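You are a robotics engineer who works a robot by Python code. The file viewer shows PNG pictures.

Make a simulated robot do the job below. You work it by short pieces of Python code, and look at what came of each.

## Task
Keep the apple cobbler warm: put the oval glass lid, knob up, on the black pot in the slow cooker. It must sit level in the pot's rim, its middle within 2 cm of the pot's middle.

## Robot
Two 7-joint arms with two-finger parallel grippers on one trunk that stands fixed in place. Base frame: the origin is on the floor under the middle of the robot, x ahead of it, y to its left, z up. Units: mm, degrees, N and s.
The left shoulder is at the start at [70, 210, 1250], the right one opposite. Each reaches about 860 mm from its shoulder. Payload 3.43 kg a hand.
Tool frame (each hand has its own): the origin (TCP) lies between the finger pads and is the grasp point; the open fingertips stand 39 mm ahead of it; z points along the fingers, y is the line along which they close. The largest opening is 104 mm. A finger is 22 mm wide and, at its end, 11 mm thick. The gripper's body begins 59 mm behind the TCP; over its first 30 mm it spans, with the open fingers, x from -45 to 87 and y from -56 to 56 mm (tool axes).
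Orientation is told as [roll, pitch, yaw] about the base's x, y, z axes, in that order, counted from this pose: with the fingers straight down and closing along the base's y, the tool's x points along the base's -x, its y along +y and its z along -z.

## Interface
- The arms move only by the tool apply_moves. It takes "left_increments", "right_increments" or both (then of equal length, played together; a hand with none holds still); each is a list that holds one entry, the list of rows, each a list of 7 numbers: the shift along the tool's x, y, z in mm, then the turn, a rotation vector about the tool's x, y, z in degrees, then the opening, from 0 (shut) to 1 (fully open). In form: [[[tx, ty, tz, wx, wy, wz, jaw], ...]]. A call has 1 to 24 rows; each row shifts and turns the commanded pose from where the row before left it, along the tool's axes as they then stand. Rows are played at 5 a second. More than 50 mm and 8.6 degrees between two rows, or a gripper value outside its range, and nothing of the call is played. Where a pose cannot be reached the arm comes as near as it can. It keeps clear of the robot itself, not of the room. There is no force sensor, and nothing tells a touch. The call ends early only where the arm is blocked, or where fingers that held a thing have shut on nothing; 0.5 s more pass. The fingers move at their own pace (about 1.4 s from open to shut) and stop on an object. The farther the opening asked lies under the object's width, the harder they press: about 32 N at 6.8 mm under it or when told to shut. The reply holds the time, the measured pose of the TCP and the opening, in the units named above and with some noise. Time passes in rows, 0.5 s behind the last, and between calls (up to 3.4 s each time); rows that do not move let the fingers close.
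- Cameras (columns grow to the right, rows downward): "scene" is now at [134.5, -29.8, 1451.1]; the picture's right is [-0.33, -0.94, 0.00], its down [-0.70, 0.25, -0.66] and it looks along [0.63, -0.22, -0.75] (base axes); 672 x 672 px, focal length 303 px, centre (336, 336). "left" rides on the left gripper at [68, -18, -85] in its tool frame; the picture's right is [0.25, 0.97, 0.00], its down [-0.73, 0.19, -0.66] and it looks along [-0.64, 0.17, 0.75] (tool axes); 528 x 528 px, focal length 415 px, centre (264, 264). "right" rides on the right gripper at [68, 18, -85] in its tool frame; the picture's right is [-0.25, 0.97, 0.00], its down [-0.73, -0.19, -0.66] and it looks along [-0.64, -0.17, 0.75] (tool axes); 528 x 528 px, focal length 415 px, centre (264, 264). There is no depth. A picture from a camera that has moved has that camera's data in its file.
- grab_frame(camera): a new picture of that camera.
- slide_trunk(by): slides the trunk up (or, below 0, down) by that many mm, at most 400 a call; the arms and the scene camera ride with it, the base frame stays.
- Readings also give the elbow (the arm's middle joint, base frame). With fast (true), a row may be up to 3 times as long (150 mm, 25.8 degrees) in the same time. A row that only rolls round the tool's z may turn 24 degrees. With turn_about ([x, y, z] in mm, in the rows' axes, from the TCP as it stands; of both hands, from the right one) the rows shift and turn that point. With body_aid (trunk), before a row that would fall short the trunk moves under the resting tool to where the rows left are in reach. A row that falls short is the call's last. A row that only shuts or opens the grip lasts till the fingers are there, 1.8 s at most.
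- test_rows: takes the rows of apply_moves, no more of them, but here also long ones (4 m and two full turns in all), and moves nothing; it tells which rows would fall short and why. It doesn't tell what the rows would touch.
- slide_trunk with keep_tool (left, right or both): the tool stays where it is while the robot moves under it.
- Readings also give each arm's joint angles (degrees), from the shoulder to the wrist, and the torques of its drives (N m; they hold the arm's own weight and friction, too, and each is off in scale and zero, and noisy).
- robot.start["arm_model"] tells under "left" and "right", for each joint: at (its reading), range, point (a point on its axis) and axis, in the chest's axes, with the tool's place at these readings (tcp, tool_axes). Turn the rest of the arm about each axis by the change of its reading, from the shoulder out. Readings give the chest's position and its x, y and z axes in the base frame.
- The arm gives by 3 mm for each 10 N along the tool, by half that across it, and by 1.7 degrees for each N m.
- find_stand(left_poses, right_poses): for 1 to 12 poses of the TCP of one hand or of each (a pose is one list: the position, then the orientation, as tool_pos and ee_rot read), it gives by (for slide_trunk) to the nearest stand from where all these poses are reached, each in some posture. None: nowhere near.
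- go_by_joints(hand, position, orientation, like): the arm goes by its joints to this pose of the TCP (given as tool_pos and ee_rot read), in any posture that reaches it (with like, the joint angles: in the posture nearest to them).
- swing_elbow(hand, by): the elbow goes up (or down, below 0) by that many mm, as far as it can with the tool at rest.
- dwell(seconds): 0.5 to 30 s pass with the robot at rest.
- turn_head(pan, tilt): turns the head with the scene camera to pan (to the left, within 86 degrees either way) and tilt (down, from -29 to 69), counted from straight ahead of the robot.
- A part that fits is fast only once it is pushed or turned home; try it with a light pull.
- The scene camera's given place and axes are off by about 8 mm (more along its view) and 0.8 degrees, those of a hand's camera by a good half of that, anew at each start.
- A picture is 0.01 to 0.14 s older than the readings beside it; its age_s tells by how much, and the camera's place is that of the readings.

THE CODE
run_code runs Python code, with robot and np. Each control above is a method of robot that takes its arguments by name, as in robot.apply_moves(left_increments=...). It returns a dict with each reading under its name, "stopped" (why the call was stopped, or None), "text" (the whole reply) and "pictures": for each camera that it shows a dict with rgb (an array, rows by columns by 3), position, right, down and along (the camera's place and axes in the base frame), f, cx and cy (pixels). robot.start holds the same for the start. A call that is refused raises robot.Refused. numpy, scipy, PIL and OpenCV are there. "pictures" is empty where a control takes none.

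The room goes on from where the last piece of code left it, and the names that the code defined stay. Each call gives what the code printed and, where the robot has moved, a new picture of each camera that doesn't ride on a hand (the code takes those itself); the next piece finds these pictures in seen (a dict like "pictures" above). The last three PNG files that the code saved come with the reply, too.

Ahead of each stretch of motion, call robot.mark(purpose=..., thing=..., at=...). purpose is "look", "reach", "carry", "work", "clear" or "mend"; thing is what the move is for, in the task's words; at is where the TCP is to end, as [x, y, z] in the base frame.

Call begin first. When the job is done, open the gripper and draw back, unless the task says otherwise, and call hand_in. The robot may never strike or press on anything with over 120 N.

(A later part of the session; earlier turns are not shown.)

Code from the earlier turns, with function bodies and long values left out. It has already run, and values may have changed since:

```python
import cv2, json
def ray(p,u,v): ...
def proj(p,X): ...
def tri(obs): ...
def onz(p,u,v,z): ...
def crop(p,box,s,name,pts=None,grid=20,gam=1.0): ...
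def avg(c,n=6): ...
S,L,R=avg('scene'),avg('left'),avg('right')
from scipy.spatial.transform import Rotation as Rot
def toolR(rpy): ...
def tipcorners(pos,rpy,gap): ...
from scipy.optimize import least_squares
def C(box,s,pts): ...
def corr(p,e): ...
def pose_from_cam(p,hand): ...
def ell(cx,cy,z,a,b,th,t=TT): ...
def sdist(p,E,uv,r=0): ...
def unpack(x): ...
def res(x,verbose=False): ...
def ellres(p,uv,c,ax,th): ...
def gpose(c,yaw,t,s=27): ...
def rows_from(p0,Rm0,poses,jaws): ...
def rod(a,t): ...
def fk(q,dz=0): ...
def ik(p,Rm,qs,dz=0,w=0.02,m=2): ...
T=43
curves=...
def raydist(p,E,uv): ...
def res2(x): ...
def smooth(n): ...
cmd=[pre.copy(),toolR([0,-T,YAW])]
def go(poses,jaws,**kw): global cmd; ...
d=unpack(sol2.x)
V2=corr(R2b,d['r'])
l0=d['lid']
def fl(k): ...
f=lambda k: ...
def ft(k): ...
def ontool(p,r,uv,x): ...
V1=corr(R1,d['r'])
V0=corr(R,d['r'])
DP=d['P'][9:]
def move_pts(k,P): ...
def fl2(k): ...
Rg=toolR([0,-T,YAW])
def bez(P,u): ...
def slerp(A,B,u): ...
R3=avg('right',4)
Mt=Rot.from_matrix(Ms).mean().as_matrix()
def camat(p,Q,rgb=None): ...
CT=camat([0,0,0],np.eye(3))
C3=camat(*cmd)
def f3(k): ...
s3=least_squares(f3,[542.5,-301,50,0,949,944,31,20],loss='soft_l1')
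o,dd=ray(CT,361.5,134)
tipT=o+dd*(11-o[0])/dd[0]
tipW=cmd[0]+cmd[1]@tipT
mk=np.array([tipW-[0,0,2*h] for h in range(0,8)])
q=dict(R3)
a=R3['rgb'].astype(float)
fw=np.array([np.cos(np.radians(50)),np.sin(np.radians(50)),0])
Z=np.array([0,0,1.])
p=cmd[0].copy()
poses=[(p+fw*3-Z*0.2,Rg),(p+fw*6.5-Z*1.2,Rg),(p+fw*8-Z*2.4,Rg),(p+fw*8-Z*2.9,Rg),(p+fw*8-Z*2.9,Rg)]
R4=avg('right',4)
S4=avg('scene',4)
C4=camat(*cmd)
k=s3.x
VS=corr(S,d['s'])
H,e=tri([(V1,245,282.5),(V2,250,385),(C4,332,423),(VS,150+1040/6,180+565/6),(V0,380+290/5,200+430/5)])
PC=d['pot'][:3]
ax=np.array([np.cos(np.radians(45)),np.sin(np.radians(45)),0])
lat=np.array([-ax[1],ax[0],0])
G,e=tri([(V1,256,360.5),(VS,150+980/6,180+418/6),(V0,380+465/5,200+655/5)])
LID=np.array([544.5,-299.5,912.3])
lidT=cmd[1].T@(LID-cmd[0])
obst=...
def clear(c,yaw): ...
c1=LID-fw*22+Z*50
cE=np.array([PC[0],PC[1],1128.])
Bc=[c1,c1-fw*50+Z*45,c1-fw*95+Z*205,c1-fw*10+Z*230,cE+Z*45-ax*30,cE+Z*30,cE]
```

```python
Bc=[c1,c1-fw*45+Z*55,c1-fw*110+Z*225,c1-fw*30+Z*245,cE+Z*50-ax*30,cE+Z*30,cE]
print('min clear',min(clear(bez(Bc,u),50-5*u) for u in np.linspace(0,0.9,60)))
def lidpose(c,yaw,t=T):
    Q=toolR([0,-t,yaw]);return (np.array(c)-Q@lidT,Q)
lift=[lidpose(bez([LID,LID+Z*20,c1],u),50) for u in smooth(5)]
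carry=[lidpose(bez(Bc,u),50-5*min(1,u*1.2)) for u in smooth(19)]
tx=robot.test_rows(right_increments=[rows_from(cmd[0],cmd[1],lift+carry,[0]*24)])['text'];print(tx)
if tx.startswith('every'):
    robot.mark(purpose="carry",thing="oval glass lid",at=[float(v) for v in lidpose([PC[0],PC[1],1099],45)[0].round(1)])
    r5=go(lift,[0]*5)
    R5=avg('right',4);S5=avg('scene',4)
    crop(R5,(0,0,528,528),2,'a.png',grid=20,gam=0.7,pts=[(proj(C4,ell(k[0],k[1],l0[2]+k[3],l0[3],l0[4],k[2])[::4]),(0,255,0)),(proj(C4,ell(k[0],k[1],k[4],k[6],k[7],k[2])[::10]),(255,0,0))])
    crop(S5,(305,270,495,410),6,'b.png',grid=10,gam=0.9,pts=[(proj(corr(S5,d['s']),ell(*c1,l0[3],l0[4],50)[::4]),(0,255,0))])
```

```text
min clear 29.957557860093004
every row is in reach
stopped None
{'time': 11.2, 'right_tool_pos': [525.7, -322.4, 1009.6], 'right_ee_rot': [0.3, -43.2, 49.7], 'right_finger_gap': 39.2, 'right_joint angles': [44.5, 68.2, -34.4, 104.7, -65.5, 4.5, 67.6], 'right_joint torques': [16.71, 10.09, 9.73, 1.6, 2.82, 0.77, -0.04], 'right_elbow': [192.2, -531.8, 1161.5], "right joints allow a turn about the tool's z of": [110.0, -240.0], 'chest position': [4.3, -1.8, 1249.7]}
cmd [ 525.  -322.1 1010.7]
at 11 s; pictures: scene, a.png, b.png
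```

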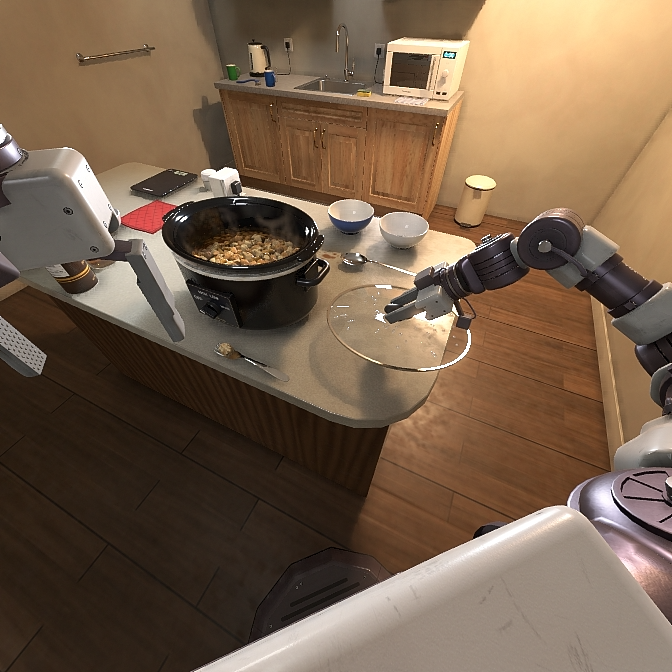

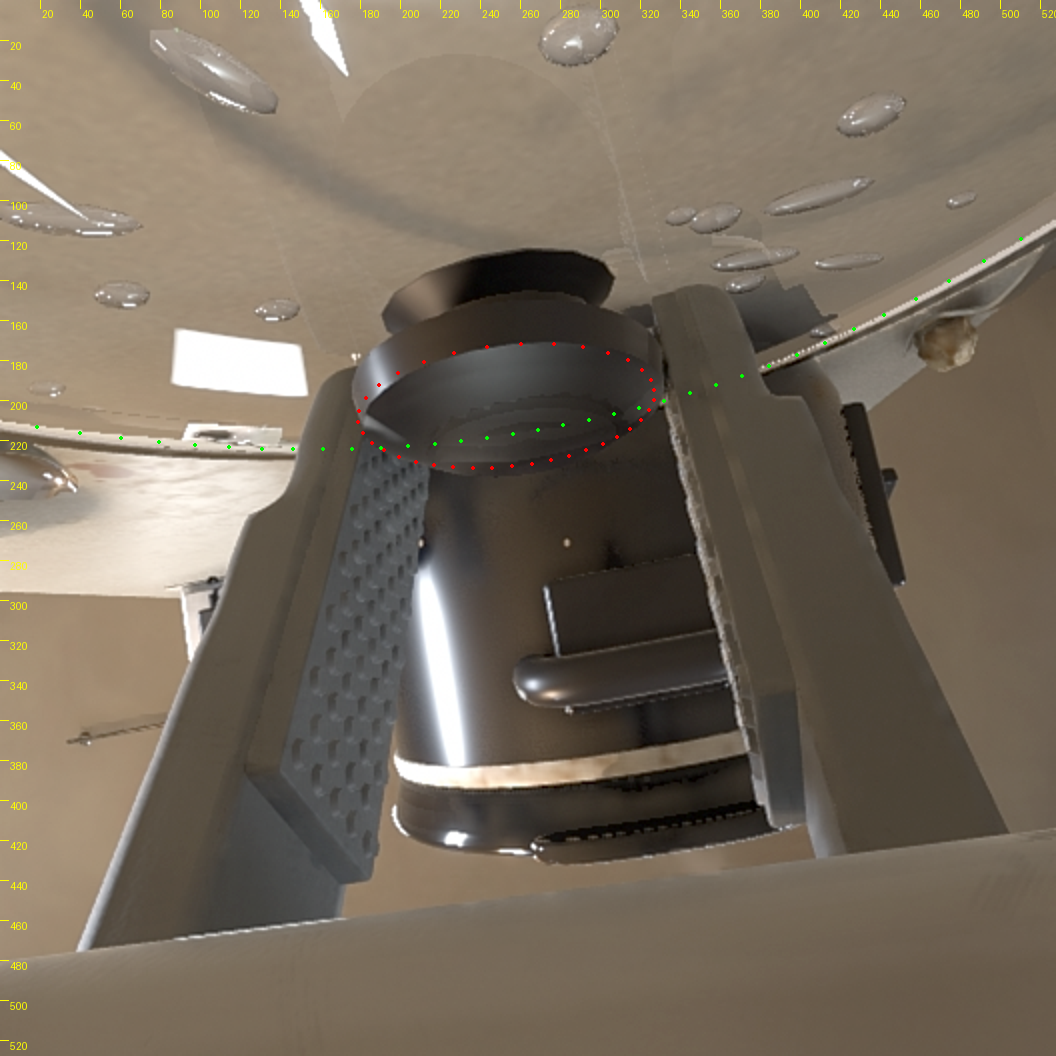

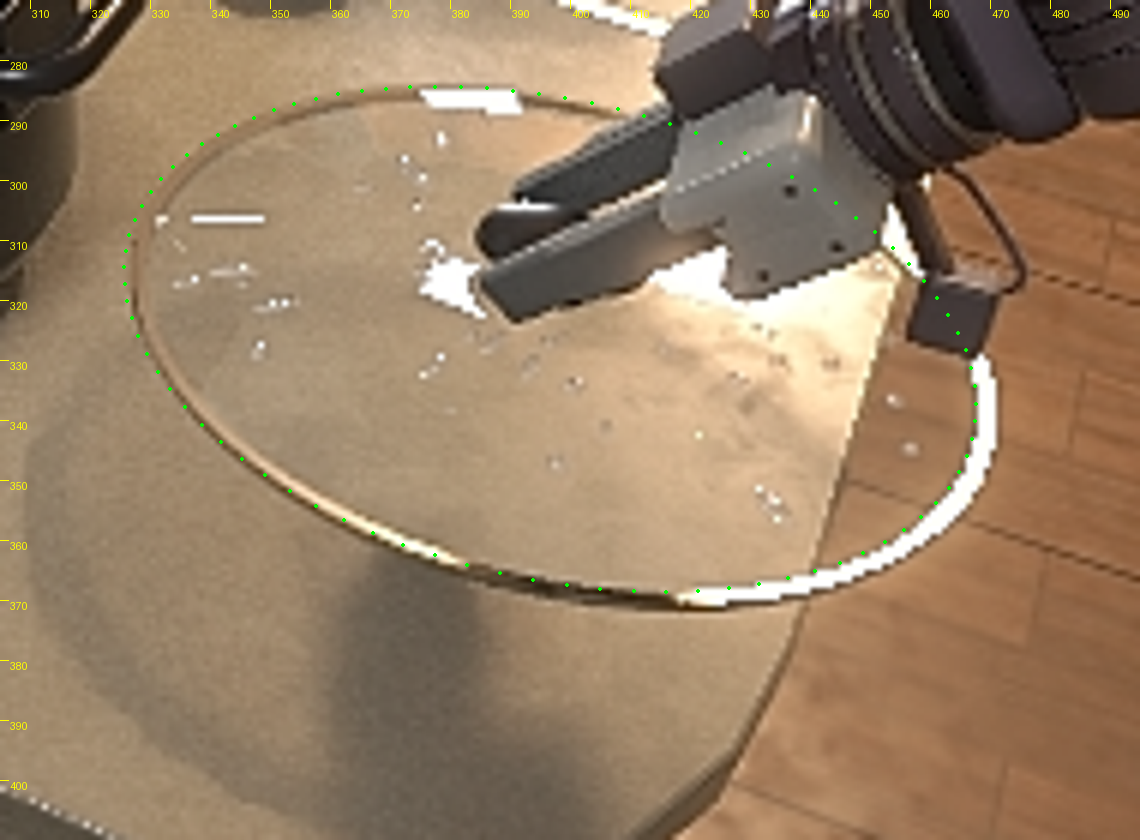

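```python
us=np.linspace(0,1,400);cs=np.array([bez(Bc,u) for u in us]);al=np.r_[0,np.cumsum(np.linalg.norm(np.diff(cs,axis=0),axis=1))]
uu=np.interp(smooth(24)*al[-1],al,us)
carry=[lidpose(bez(Bc,u),50-5*min(1,u*1.2)) for u in uu]
rows=rows_from(cmd[0],cmd[1],carry,[0]*24);print(al[-1],np.linalg.norm(np.array(rows)[:,:3],axis=1).round(0))
tx=robot.test_rows(right_increments=[rows])['text'];print(tx)
if tx.startswith('every'):
    robot.mark(purpose="carry",thing="oval glass lid",at=[float(v) for v in lidpose([PC[0],PC[1],1099],45)[0].round(1)])
    r6=go(carry,[0]*24)
    R6=avg('right',4);S6=avg('scene',4);L6=avg('left',4)
    C6=camat(*cmd);VS6=corr(S6,d['s']);VL6=corr(L6,d['l'])
    E=ell(*cE,l0[3],l0[4],45)
    crop(R6,(0,0,528,528),2,'a.png',grid=20,gam=0.6,pts=[(proj(C6,E[::4]),(0,255,0)),(proj(C6,ell(*d['pot'])[::4]),(255,0,0))])
    crop(S6,(145,165,345,295),7,'b.png',grid=10,gam=0.6,pts=[(proj(VS6,E[::6]),(0,255,0)),(proj(VS6,ell(*d['pot'])[::6]),(255,0,0))])
    crop(L6,(0,270,220,460),5,'c.png',grid=10,gam=0.6,pts=[(proj(VL6,E[::6]),(0,255,0)),(proj(VL6,ell(*d['pot'])[::6]),(255,0,0))])
```

```text
590.3432711510585 [ 3.  8. 12. 17. 21. 25. 29. 32. 34. 36. 38. 39. 39. 38. 37. 35. 32. 29.
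 25. 21. 17. 12.  7.  3.]
every row is in reach
stopped None
{'time': 17.1, 'right_tool_pos': [771.3, -53.9, 1175.8], 'right_ee_rot': [0.0, -43.0, 45.1], 'right_finger_gap': 39.2, 'right_joint angles': [103.5, 10.7, -89.7, 38.7, -59.2, 16.3, 81.0], 'right_joint torques': [31.1, 0.03, 6.41, -1.45, 2.99, 0.33, -0.06], 'right_elbow': [414.5, -244.3, 1331.9], "right joints allow a turn about the tool's z of": [140.0, -300.0], 'chest position': [6.6, 1.0, 1248.4]}
cmd [ 772.4  -52.7 1176.4]
at 17 s; pictures: scene, a.png, b.png, c.png
```

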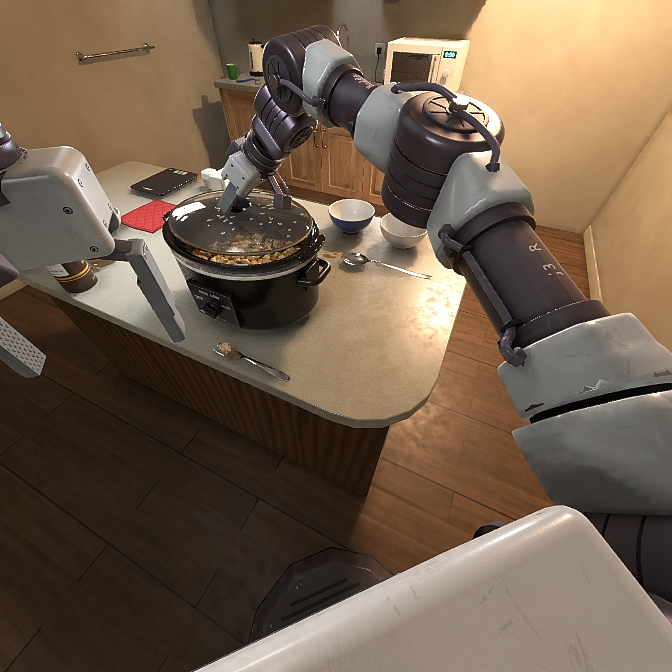

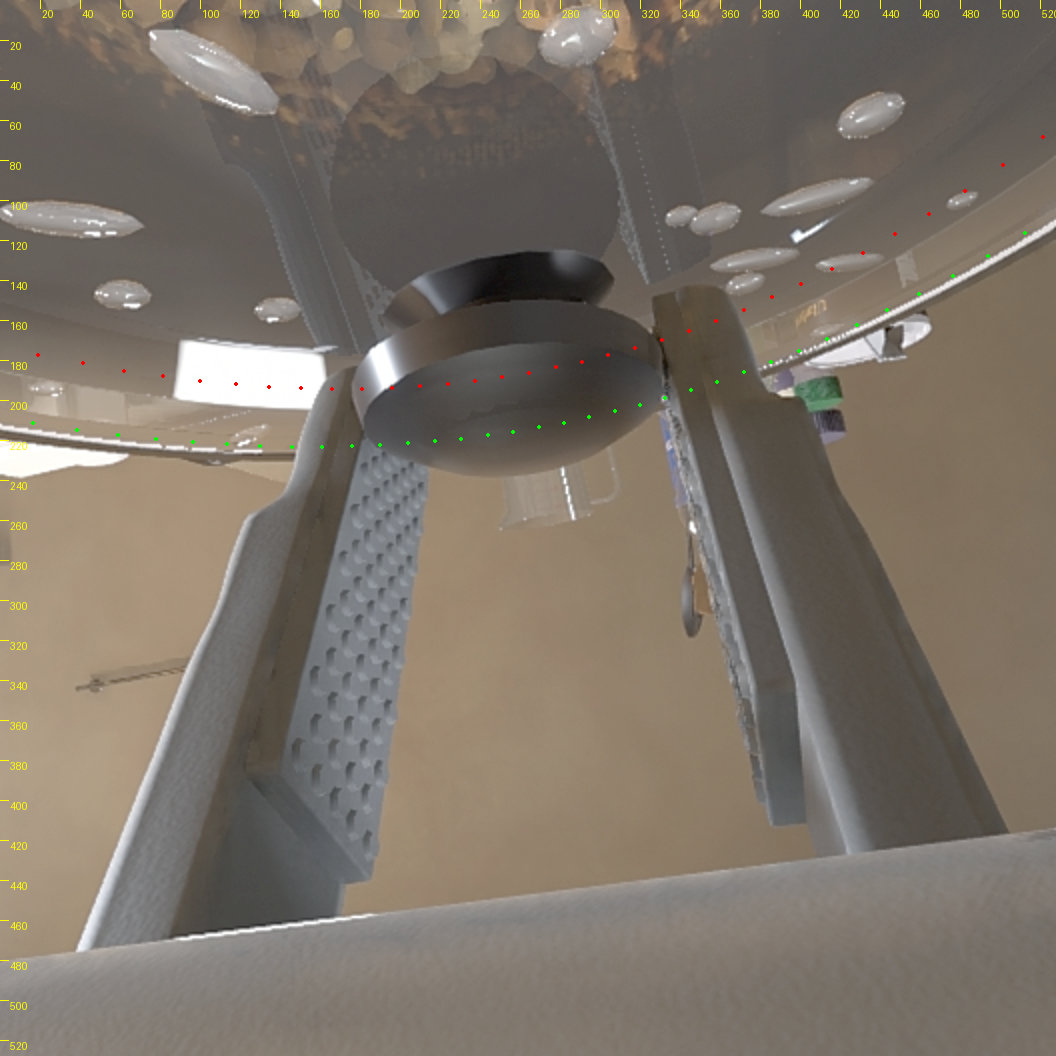

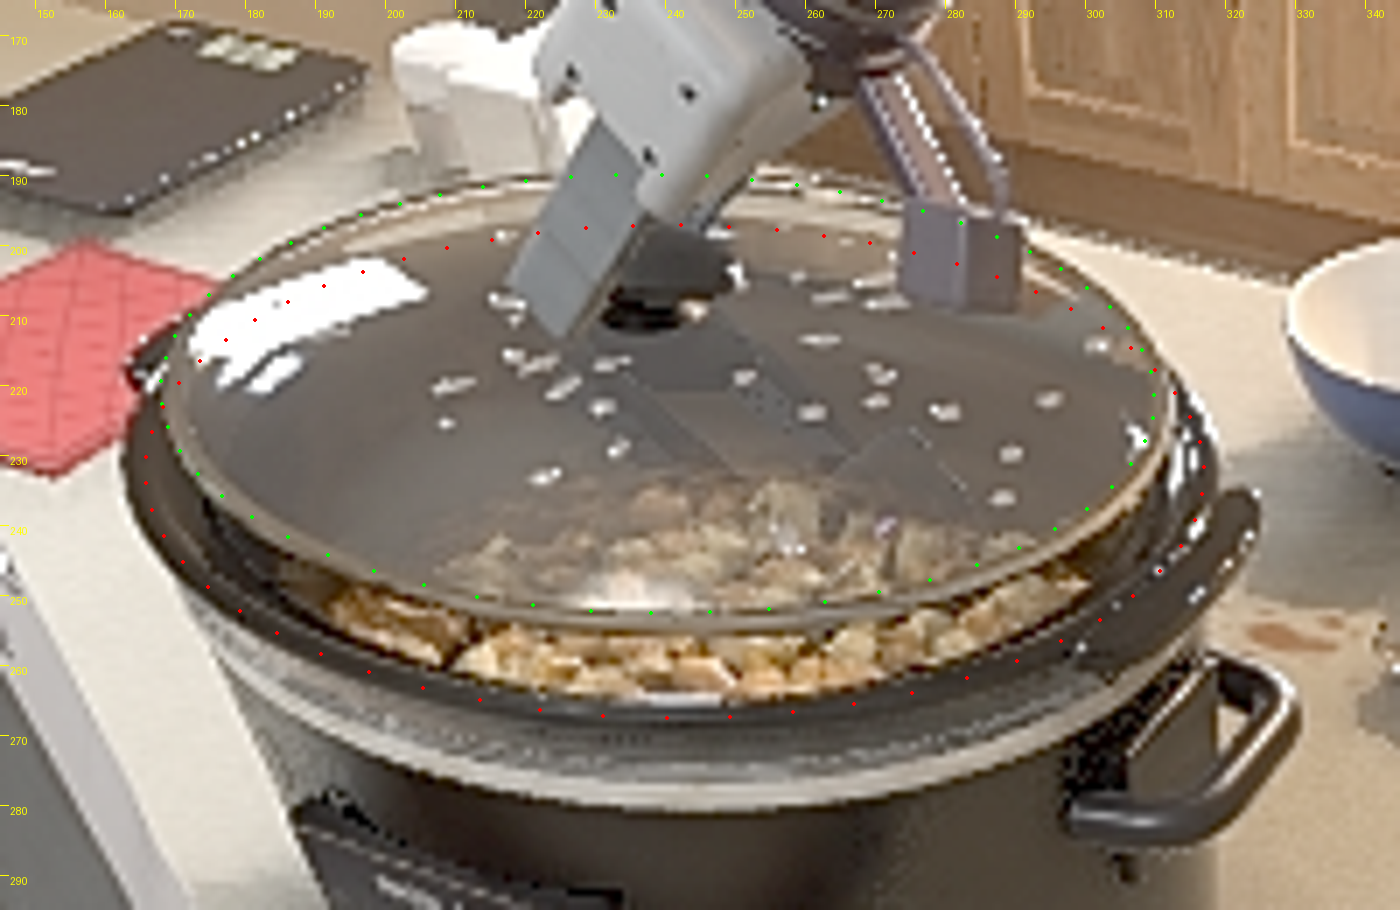

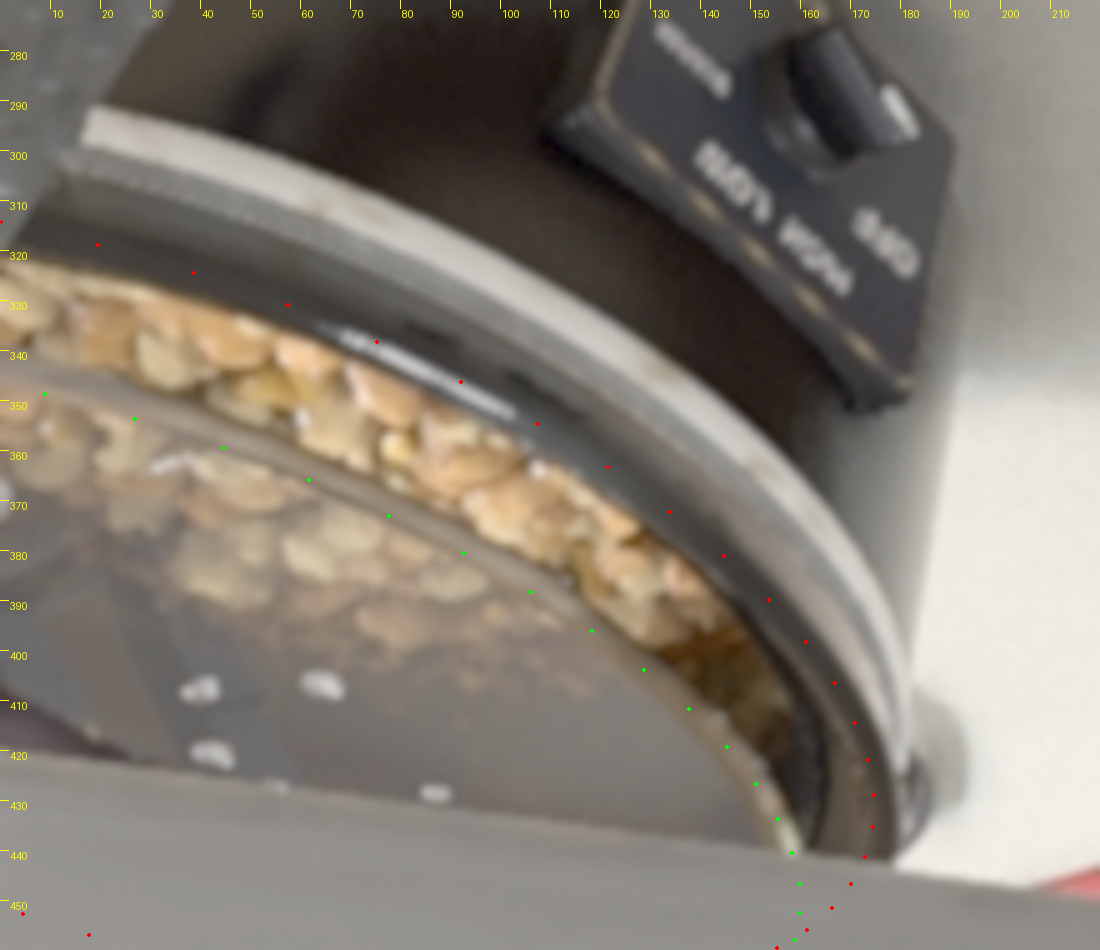

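```python
lS6=C((145,165),7,[(165,400),(180,345),(230,280),(300,238),(400,203),(500,181),(790,180),(870,195),(1060,258),(1120,310),(1160,370),(1168,420),(1145,475),(1090,525),(1000,570),(900,603),(800,620),(700,625),(600,622),(500,608),(400,585),(300,545),(220,495),(178,445)])
lL6=C((0,270),5,[(40,380),(200,428),(350,487),(480,552),(600,628),(700,707),(760,785),(793,840)])
# shift of the static cooker between first and present pictures
def shift(a,b,box):
    g=lambda p:cv2.cvtColor(p['rgb'],cv2.COLOR_RGB2GRAY).astype(np.float32)[box[1]:box[3],box[0]:box[2]]**0.6
    w=np.eye(2,3,dtype=np.float32);cc,w=cv2.findTransformECC(g(a),g(b),w,cv2.MOTION_TRANSLATION,(3,100,1e-6),None,1);return w[:,2]
sS=shift(S,S6,(180,268,335,335));X=np.array([680,-40,1040]);pS=proj(VS6,X)-proj(VS,X)
VL=corr(L,d['l']);sL=shift(L,L6,(90,230,200,340));pL=proj(VL6,X)-proj(VL,X)
print(sS,pS,sL,pL)
def f6(k):
    E=ell(k[0],k[1],k[2],l0[3],l0[4],k[3]);return np.r_[sdist(VS,E,lS6-sS)/0.5,sdist(VL,E,lL6-sL)/0.8,(k[2]-1127)/1.5]
s6=least_squares(f6,[778,-47,1128,45]);print('lid',s6.x.round(1),s6.fun.round(1))
led=C((155,190),8,[(156,370),(165,410),(205,460),(157,330),(905,124),(965,142),(1025,158),(1090,185),(1145,215),(1185,260),(1235,370),(1215,440)])
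sl=least_squares(lambda k:sdist(VS,ell(PC[0],PC[1],k[0],k[1],k[2],45),led),[1095,157,122]);print('ledge',sl.x.round(1),sl.fun.round(1))
sl=least_squares(lambda k:np.r_[sdist(VS,ell(k[0],k[1],1095,k[2],k[2]-34.6,k[3]),led)],[778,-47,157,45]);print('ledge z1095',sl.x.round(1),sl.fun.round(1))
po=curves[3][3]
sl=least_squares(lambda k:np.r_[sdist(VS,ell(k[0],k[1],PC[2],k[2],k[2]-34.6,k[3]),po,d['rt'])],[778,-47,170,45]);print('pot rim',sl.x.round(1),sl.fun.round(1))
```

```text
[ 0.25801927 -0.19861855] [ 0.24682938 -0.30756457] [-0.9939539  -0.12367249] [-1.61682474  0.57025511]
lid [ 766.   -49.1 1133.4   44.2] [-0.2 -0.8  1.1  1.5  1.4  1.9  1.5  0.9  2.  -0.  -0.3  0.6  0.9  0.7
  0.4  1.3  1.4  0.9  0.8  0.1 -0.1 -0.8 -0.4 -0.2 -1.2 -0.8 -0.3 -0.
  0.3  1.4  0.7  2.   4.3]
ledge [1098.2  155.2  122.2] [-0.1  0.2 -0.2 -0.   0.2 -0.2  0.1  0.2  0.4 -0.7 -0.3  0.4]
ledge z1095 [784.8 -47.1 158.6  42.2] [-0.1  0.3 -0.1 -0.2 -0.  -0.4  0.1  0.3  0.6 -0.4 -0.2  0.1]
pot rim [779.4 -47.8 169.4  47.2] [ 0.4  0.3 -0.2 -0.8 -0.2  0.1  0.2  0.3  0.1 -0.1  0.  -0.   0.2 -0.
 -0.  -0.  -0.1 -0.5 -0.4  0.2  0.5]
at 17 s; pictures: none, as the robot has not moved
```

```python
def f6(k):
    E=ell(k[0],k[1],1127.5,l0[3]+k[2],l0[4]+k[2],k[3]);return np.r_[sdist(VS,E,lS6-sS)/0.5,sdist(VL,E,lL6-sL)/0.8]
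s6=least_squares(f6,[778,-47,0,45]);print('lid',s6.x.round(1),s6.fun.round(1))
dxy=np.clip(PC[:2]-s6.x[:2],-3.5,3.5);print(dxy)
cF=np.array([PC[0]+dxy[0],PC[1]+dxy[1],1099.5]);yF=45.5
down=[lidpose(bez([cE,cF+Z*16,cF+Z*8,cF],u),45+(yF-45)*min(1,2*u)) for u in smooth(7)]
robot.mark(purpose="carry",thing="oval glass lid",at=[float(v) for v in down[-1][0].round(1)])
r7=go(down,[0]*7)
R7=avg('right',4);S7=avg('scene',4);L7=avg('left',4)
C7=camat(*cmd)
crop(R7,(0,0,528,528),2,'a.png',grid=20,gam=0.6,pts=[(proj(C7,ell(*cF,l0[3],l0[4],yF)[::4]),(0,255,0)),(proj(C7,ell(*d['pot'])[::4]),(255,0,0))])
crop(S7,(145,165,345,295),7,'b.png',grid=10,gam=0.6)
crop(L7,(0,270,220,460),5,'c.png',grid=10,gam=0.6)
```

```text
lid [779.9 -50.2   3.9  42.6] [ 0.5 -0.7  0.5  0.4  0.1  0.4 -0.2 -0.7  0.6 -1.1 -0.9  0.3  0.9  0.7
  0.4  1.2  1.3  0.9  0.8  0.2  0.1 -0.3  0.3  0.6 -1.3 -1.3 -1.1 -1.
 -0.8  0.2 -0.6  0.6]
[-1.70968287  2.78399442]
stopped None
{'time': 18.7, 'right_tool_pos': [769.3, -51.7, 1152.2], 'right_ee_rot': [1.2, -43.2, 44.5], 'right_finger_gap': 39.4, 'right_joint angles': [100.5, 11.8, -88.3, 40.9, -57.6, 14.6, 81.0], 'right_joint torques': [22.43, -2.82, 3.83, 1.11, 1.11, 0.24, -0.5], 'right_elbow': [418.9, -253.5, 1315.4], "right joints allow a turn about the tool's z of": [340.0, -300.0], 'chest position': [5.1, -0.3, 1247.6]}
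cmd [ 770.7  -49.9 1147.9]
at 19 s; pictures: scene, a.png, b.png, c.png
```

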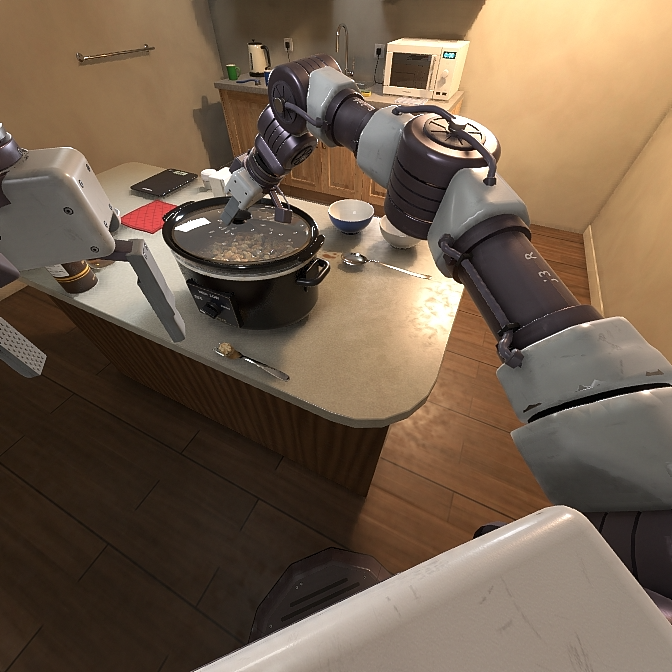

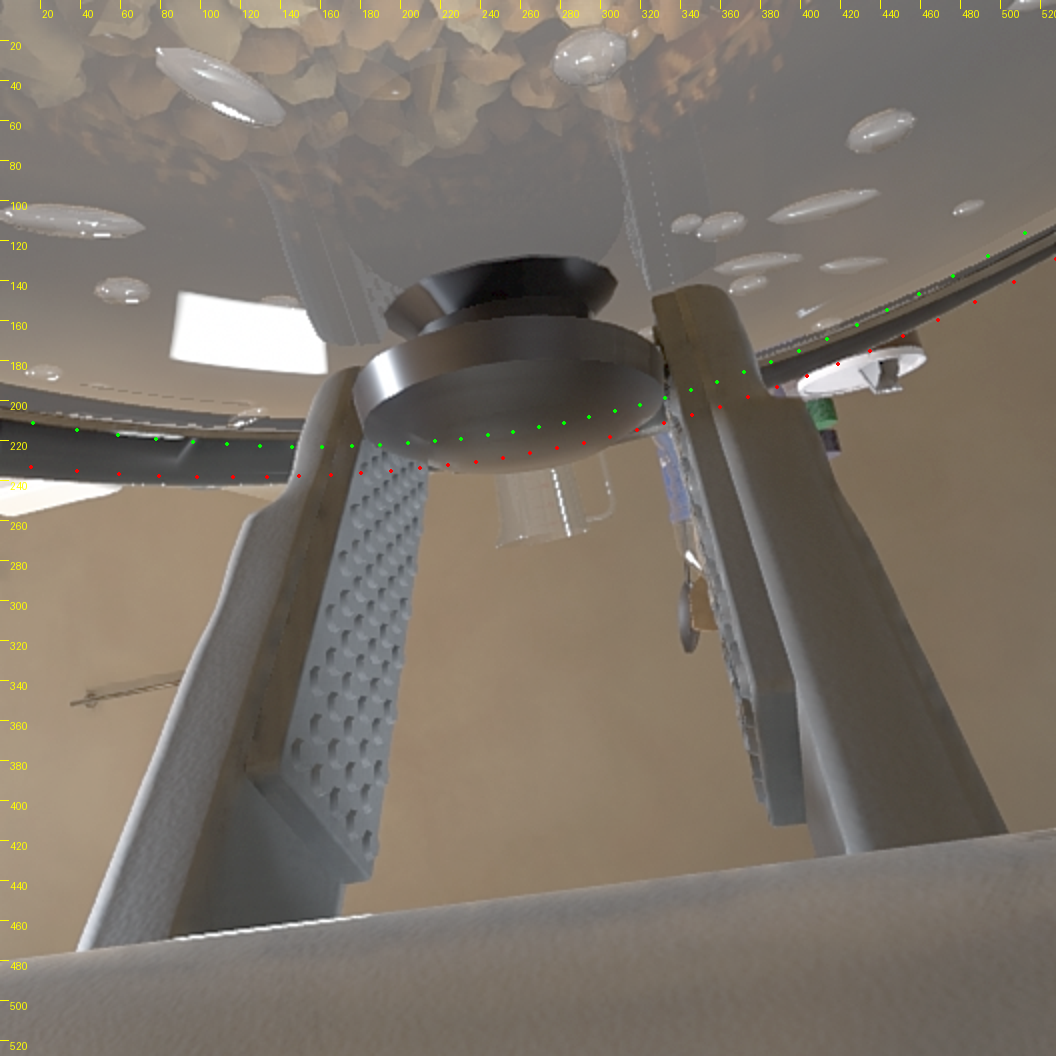

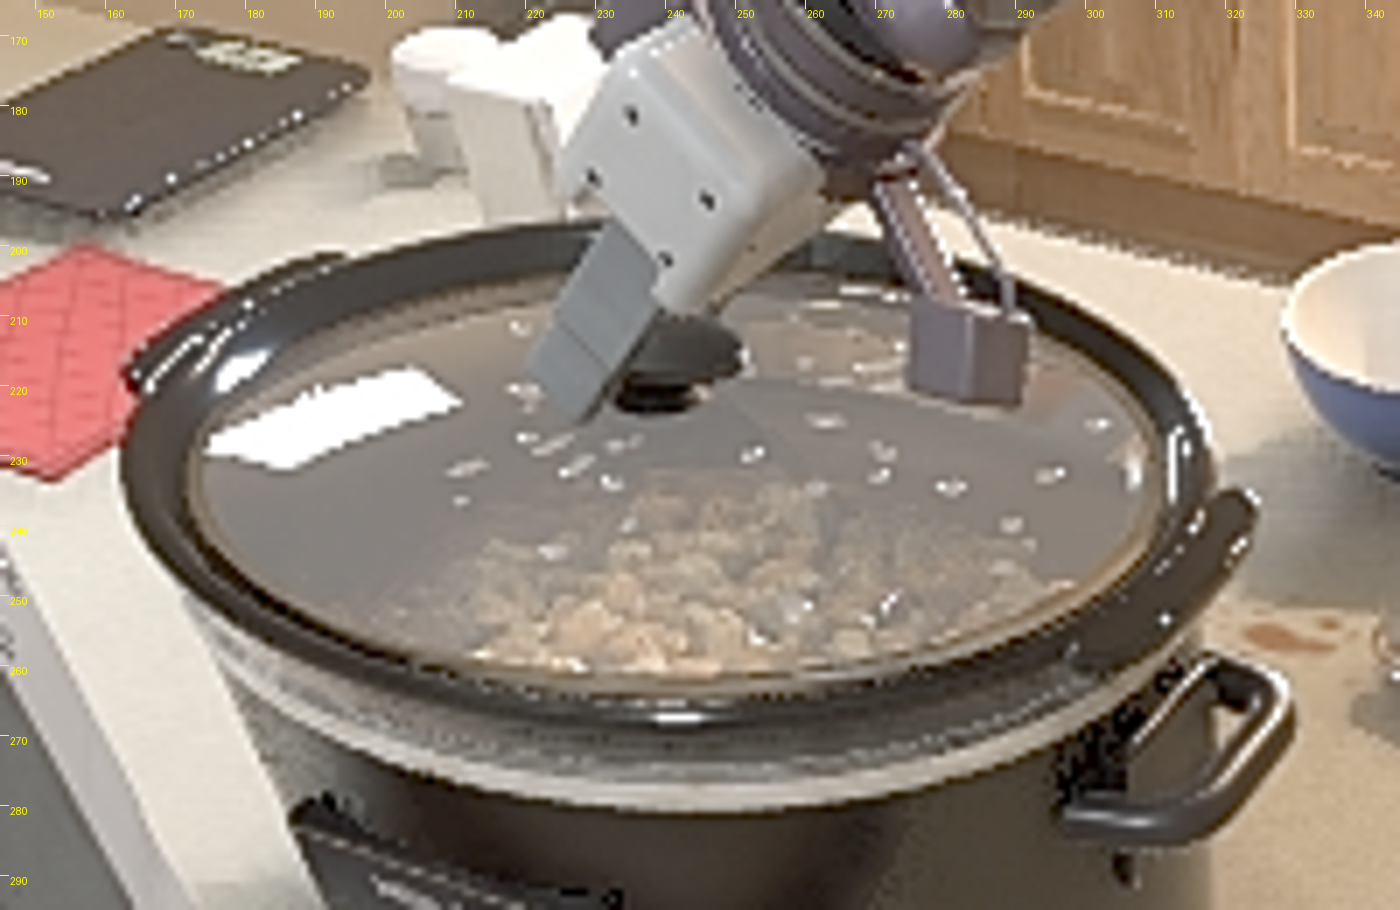

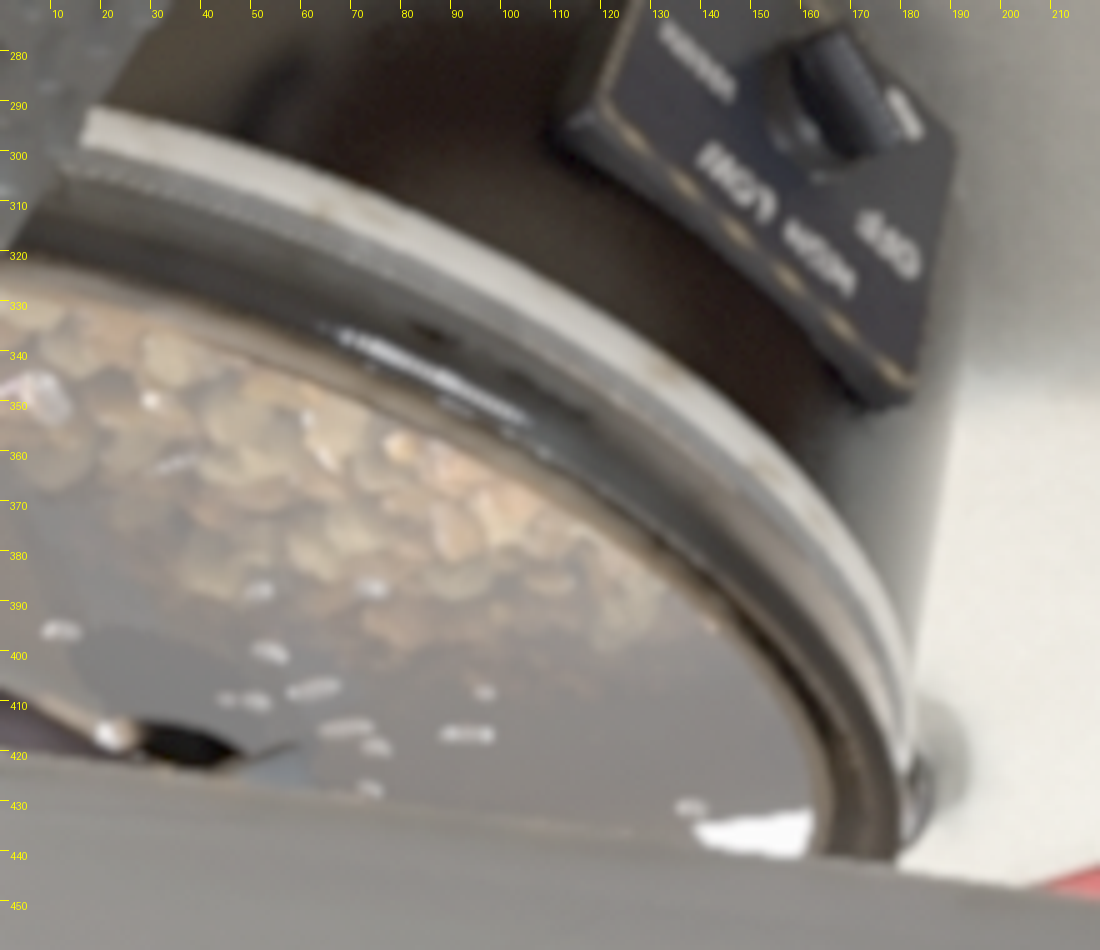

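```python
f6px=C((0,0),2,[(213,72),(579,37),(871,115),(818,197),(962,200),(849,262),(755,259),(745,283),(681,216),(716,218),(277,310),(122,295),(70,219),(46,389)])
f7px=C((0,0),2,[(220,87),(590,57),(881,131),(824,206),(968,208),(853,265),(758,264),(748,285),(686,225),(721,227),(280,305),(122,291),(72,221),(44,373)])
Q6=toolR([0,-T,45]);P6=-Q6@lidT;Cl=camat(P6,Q6)   # frame: lid centre at origin, base axes
def onglass(p,uv):
    z=14.
    for i in range(30):
        X=onz(p,*uv,z);loc=X@Rot.from_euler('z',45,degrees=True).as_matrix();rho=np.hypot(loc[0]/156.5,loc[1]/122)
        z=0.5*z+0.5*np.polyval(gp,min(rho,1)**2)
    return X
locs=(DP-l0[:3])@Rot.from_euler('z',l0[5],degrees=True).as_matrix();gp=np.polyfit((locs[:,0]/156.5)**2+(locs[:,1]/122)**2,locs[:,2]+0.6,1);print(gp)
X6=np.array([onglass(Cl,uv) for uv in f6px[:-1]]+[ (DP[16]-l0[:3])@Rot.from_euler('z',45-l0[5],degrees=True).as_matrix().T]);print(X6.round(0))
off=f6px-proj(Cl,X6)
kn6=C((0,0),2,[(545,343),(530,300),(560,250)]);kn7=C((0,0),2,[(545,359),(530,316),(560,256)])
Xk=np.array([onz(Cl,*kn6[0],36),onz(Cl,*kn6[1],30.6),onz(Cl,*kn6[2],21)]);print(Xk)
def f7(k):
    M=Rot.from_rotvec(np.radians(k[3:])).as_matrix()
    return np.r_[(proj(Cl,X6@M.T+k[:3])+off-f7px).ravel(),(proj(Cl,Xk@M.T+k[:3])-kn7)[:,1]]
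s7=least_squares(f7,np.zeros(6),loss='soft_l1');print(s7.x.round(2),s7.fun.round(1))
Qm=toolR(r7['right_ee_rot']);Mc=np.stack([R7['right'],R7['down'],R7['along']],1)@Mt.T
for Qx,Px in ((Qm,np.array(r7['right_tool_pos'])),(Mc,R7['position']-Mc@[68,18,-85])):
    A=Qx@Q6.T;Ml=A@Rot.from_rotvec(np.radians(s7.x[3:])).as_matrix();cl=Px+A@(s7.x[:3]-P6)
    print('lid centre',cl.round(1),'normal',Ml[:,2].round(3),'tilt',np.degrees(np.arccos(Ml[2,2])).round(1),'yaw',45+np.degrees(np.arctan2(Ml[1,0],Ml[0,0])).round(1))
El=ell(0,0,0,l0[3],l0[4],45)@Ml.T+cl;print(El[::30].round(0))
sS7=shift(S,S7,(180,275,335,335))
crop(S7,(145,180,345,290),7,'b.png',grid=10,gam=0.6,pts=[(proj(VS,El[::6])+sS7,(0,255,0))])
```

```text
[-14.55165256  17.27330693]
[[-29. -45.  15.]
 [-45. -18.  16.]
 [-47.  24.  15.]
 [-32.  33.  15.]
 [-36.  66.  12.]
 [-17.  63.  13.]
 [-17.  39.  16.]
 [ -9.  45.  15.]
 [-24.  14.  17.]
 [-25.  20.  16.]
 [ 13. -27.  16.]
 [ 15. -46.  15.]
 [ -2. -53.  15.]
 [ 30. -78.  10.]]
[[-25.97336684 -13.05295684  36.        ]
 [-24.7390142  -12.99496243  30.6       ]
 [-19.68851538  -2.95126236  21.        ]]
[-1.33  0.02  0.2  -0.19  2.81 -0.17] [-0.1 -0.  -0.   0.9 -0.2  0.5  0.1  0.4  0.2  0.3 -0.1  0.1  0.4 -0.5
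 -0.  -0.2  0.2 -0.5  0.2 -0.5 -0.9  0.4  0.4 -0.7  0.  -0.6 -0.2  1.9
 -0.6 -1.4  1. ]
lid centre [ 773.4  -45.7 1104.1] normal [ 0.057 -0.01   0.998] tilt 3.3 yaw 45.2
lid centre [ 772.3  -45.  1104. ] normal [ 0.057 -0.01   0.998] tilt 3.3 yaw 45.3
[[ 882.   66. 1099.]
 [ 824.   94. 1102.]
 [ 752.   85. 1106.]
 [ 686.   41. 1110.]
 [ 642.  -26. 1112.]
 [ 634.  -98. 1111.]
 [ 662. -156. 1109.]
 [ 720. -184. 1106.]
 [ 792. -175. 1102.]
 [ 859. -131. 1098.]
 [ 902.  -64. 1096.]
 [ 911.    8. 1097.]
 [ 882.   66. 1099.]]
at 19 s; pictures: b.png
```

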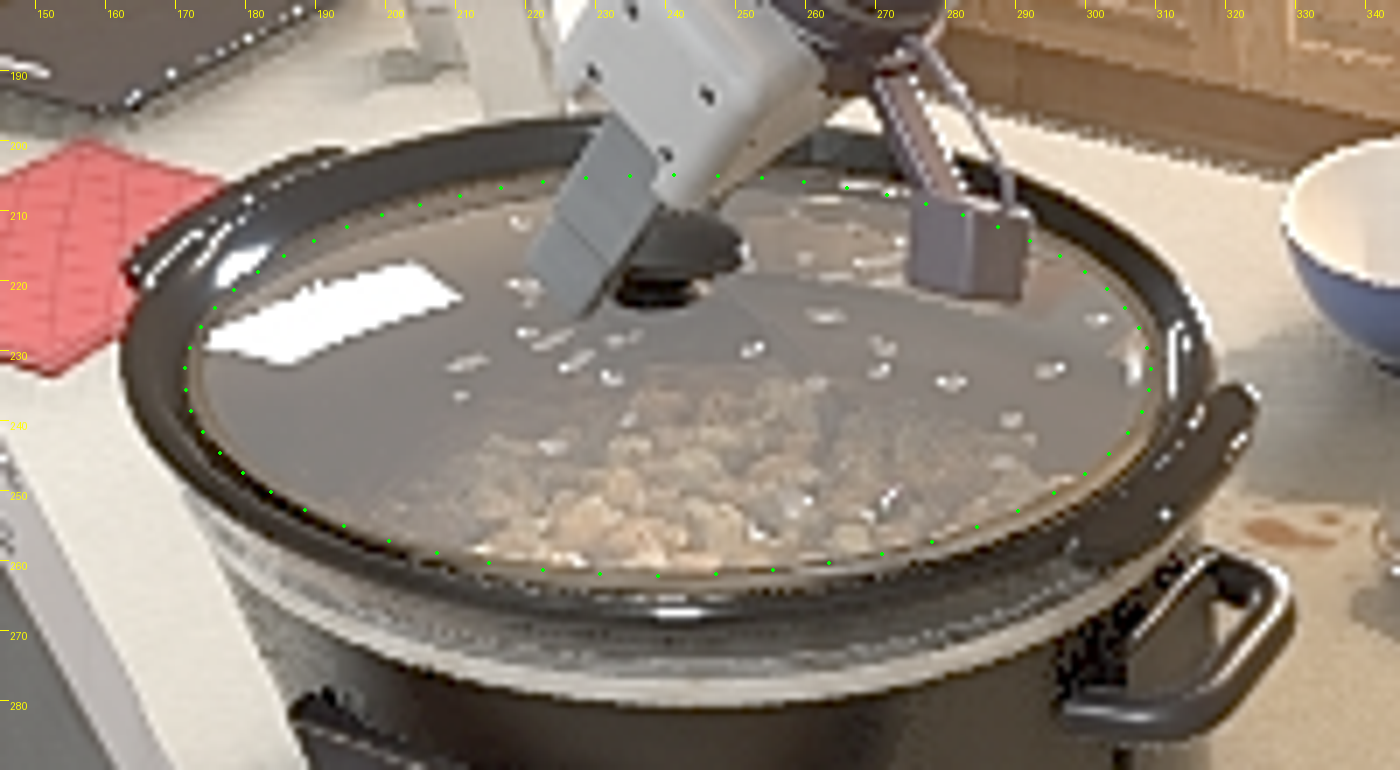

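```python
Qc=cmd[1].copy();lidT2=Q6.T@(s7.x[:3]-P6)
print(cmd[0]+Qc@lidT2)
def lp2(c,fr):
    Q=Rot.from_rotvec(-np.radians(s7.x[3:])*[1,1,0]*fr).as_matrix()@Qc;return (np.array(c)-Q@lidT2,Q)
seat=[lp2([776.5,-45,1103],0.0),lp2([779,-46,1104.5],0.1),lp2([781,-46.8,1104],0.3),lp2([781,-46.8,1102],0.55),lp2([781,-46.8,1100],0.78),lp2([781,-46.8,1098.5],0.9)]
robot.mark(purpose="carry",thing="oval glass lid",at=[float(v) for v in seat[-1][0].round(1)])
r8=go(seat,[0]*6)
R8=avg('right',4);S8=avg('scene',4);L8=avg('left',4)
crop(R8,(0,0,528,528),2,'a.png',grid=20,gam=0.6)
crop(S8,(145,165,345,295),7,'b.png',grid=10,gam=0.6)
crop(L8,(0,270,220,460),5,'c.png',grid=10,gam=0.6)
```

```text
[ 775.16297179  -44.58217601 1099.70352181]
stopped None
{'time': 20.2, 'right_tool_pos': [769.7, -51.6, 1152.1], 'right_ee_rot': [-0.8, -45.2, 46.3], 'right_finger_gap': 39.4, 'right_joint angles': [99.3, 14.1, -86.7, 45.1, -55.7, 11.6, 80.9], 'right_joint torques': [23.12, 0.89, 3.42, -1.15, 1.5, -1.03, -0.42], 'right_elbow': [414.1, -266.1, 1306.4], "right joints allow a turn about the tool's z of": [340.0, -300.0], 'chest position': [3.9, -0.8, 1249.3]}
cmd [ 774.4  -52.3 1146.4]
at 20 s; pictures: scene, a.png, b.png, c.png
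```

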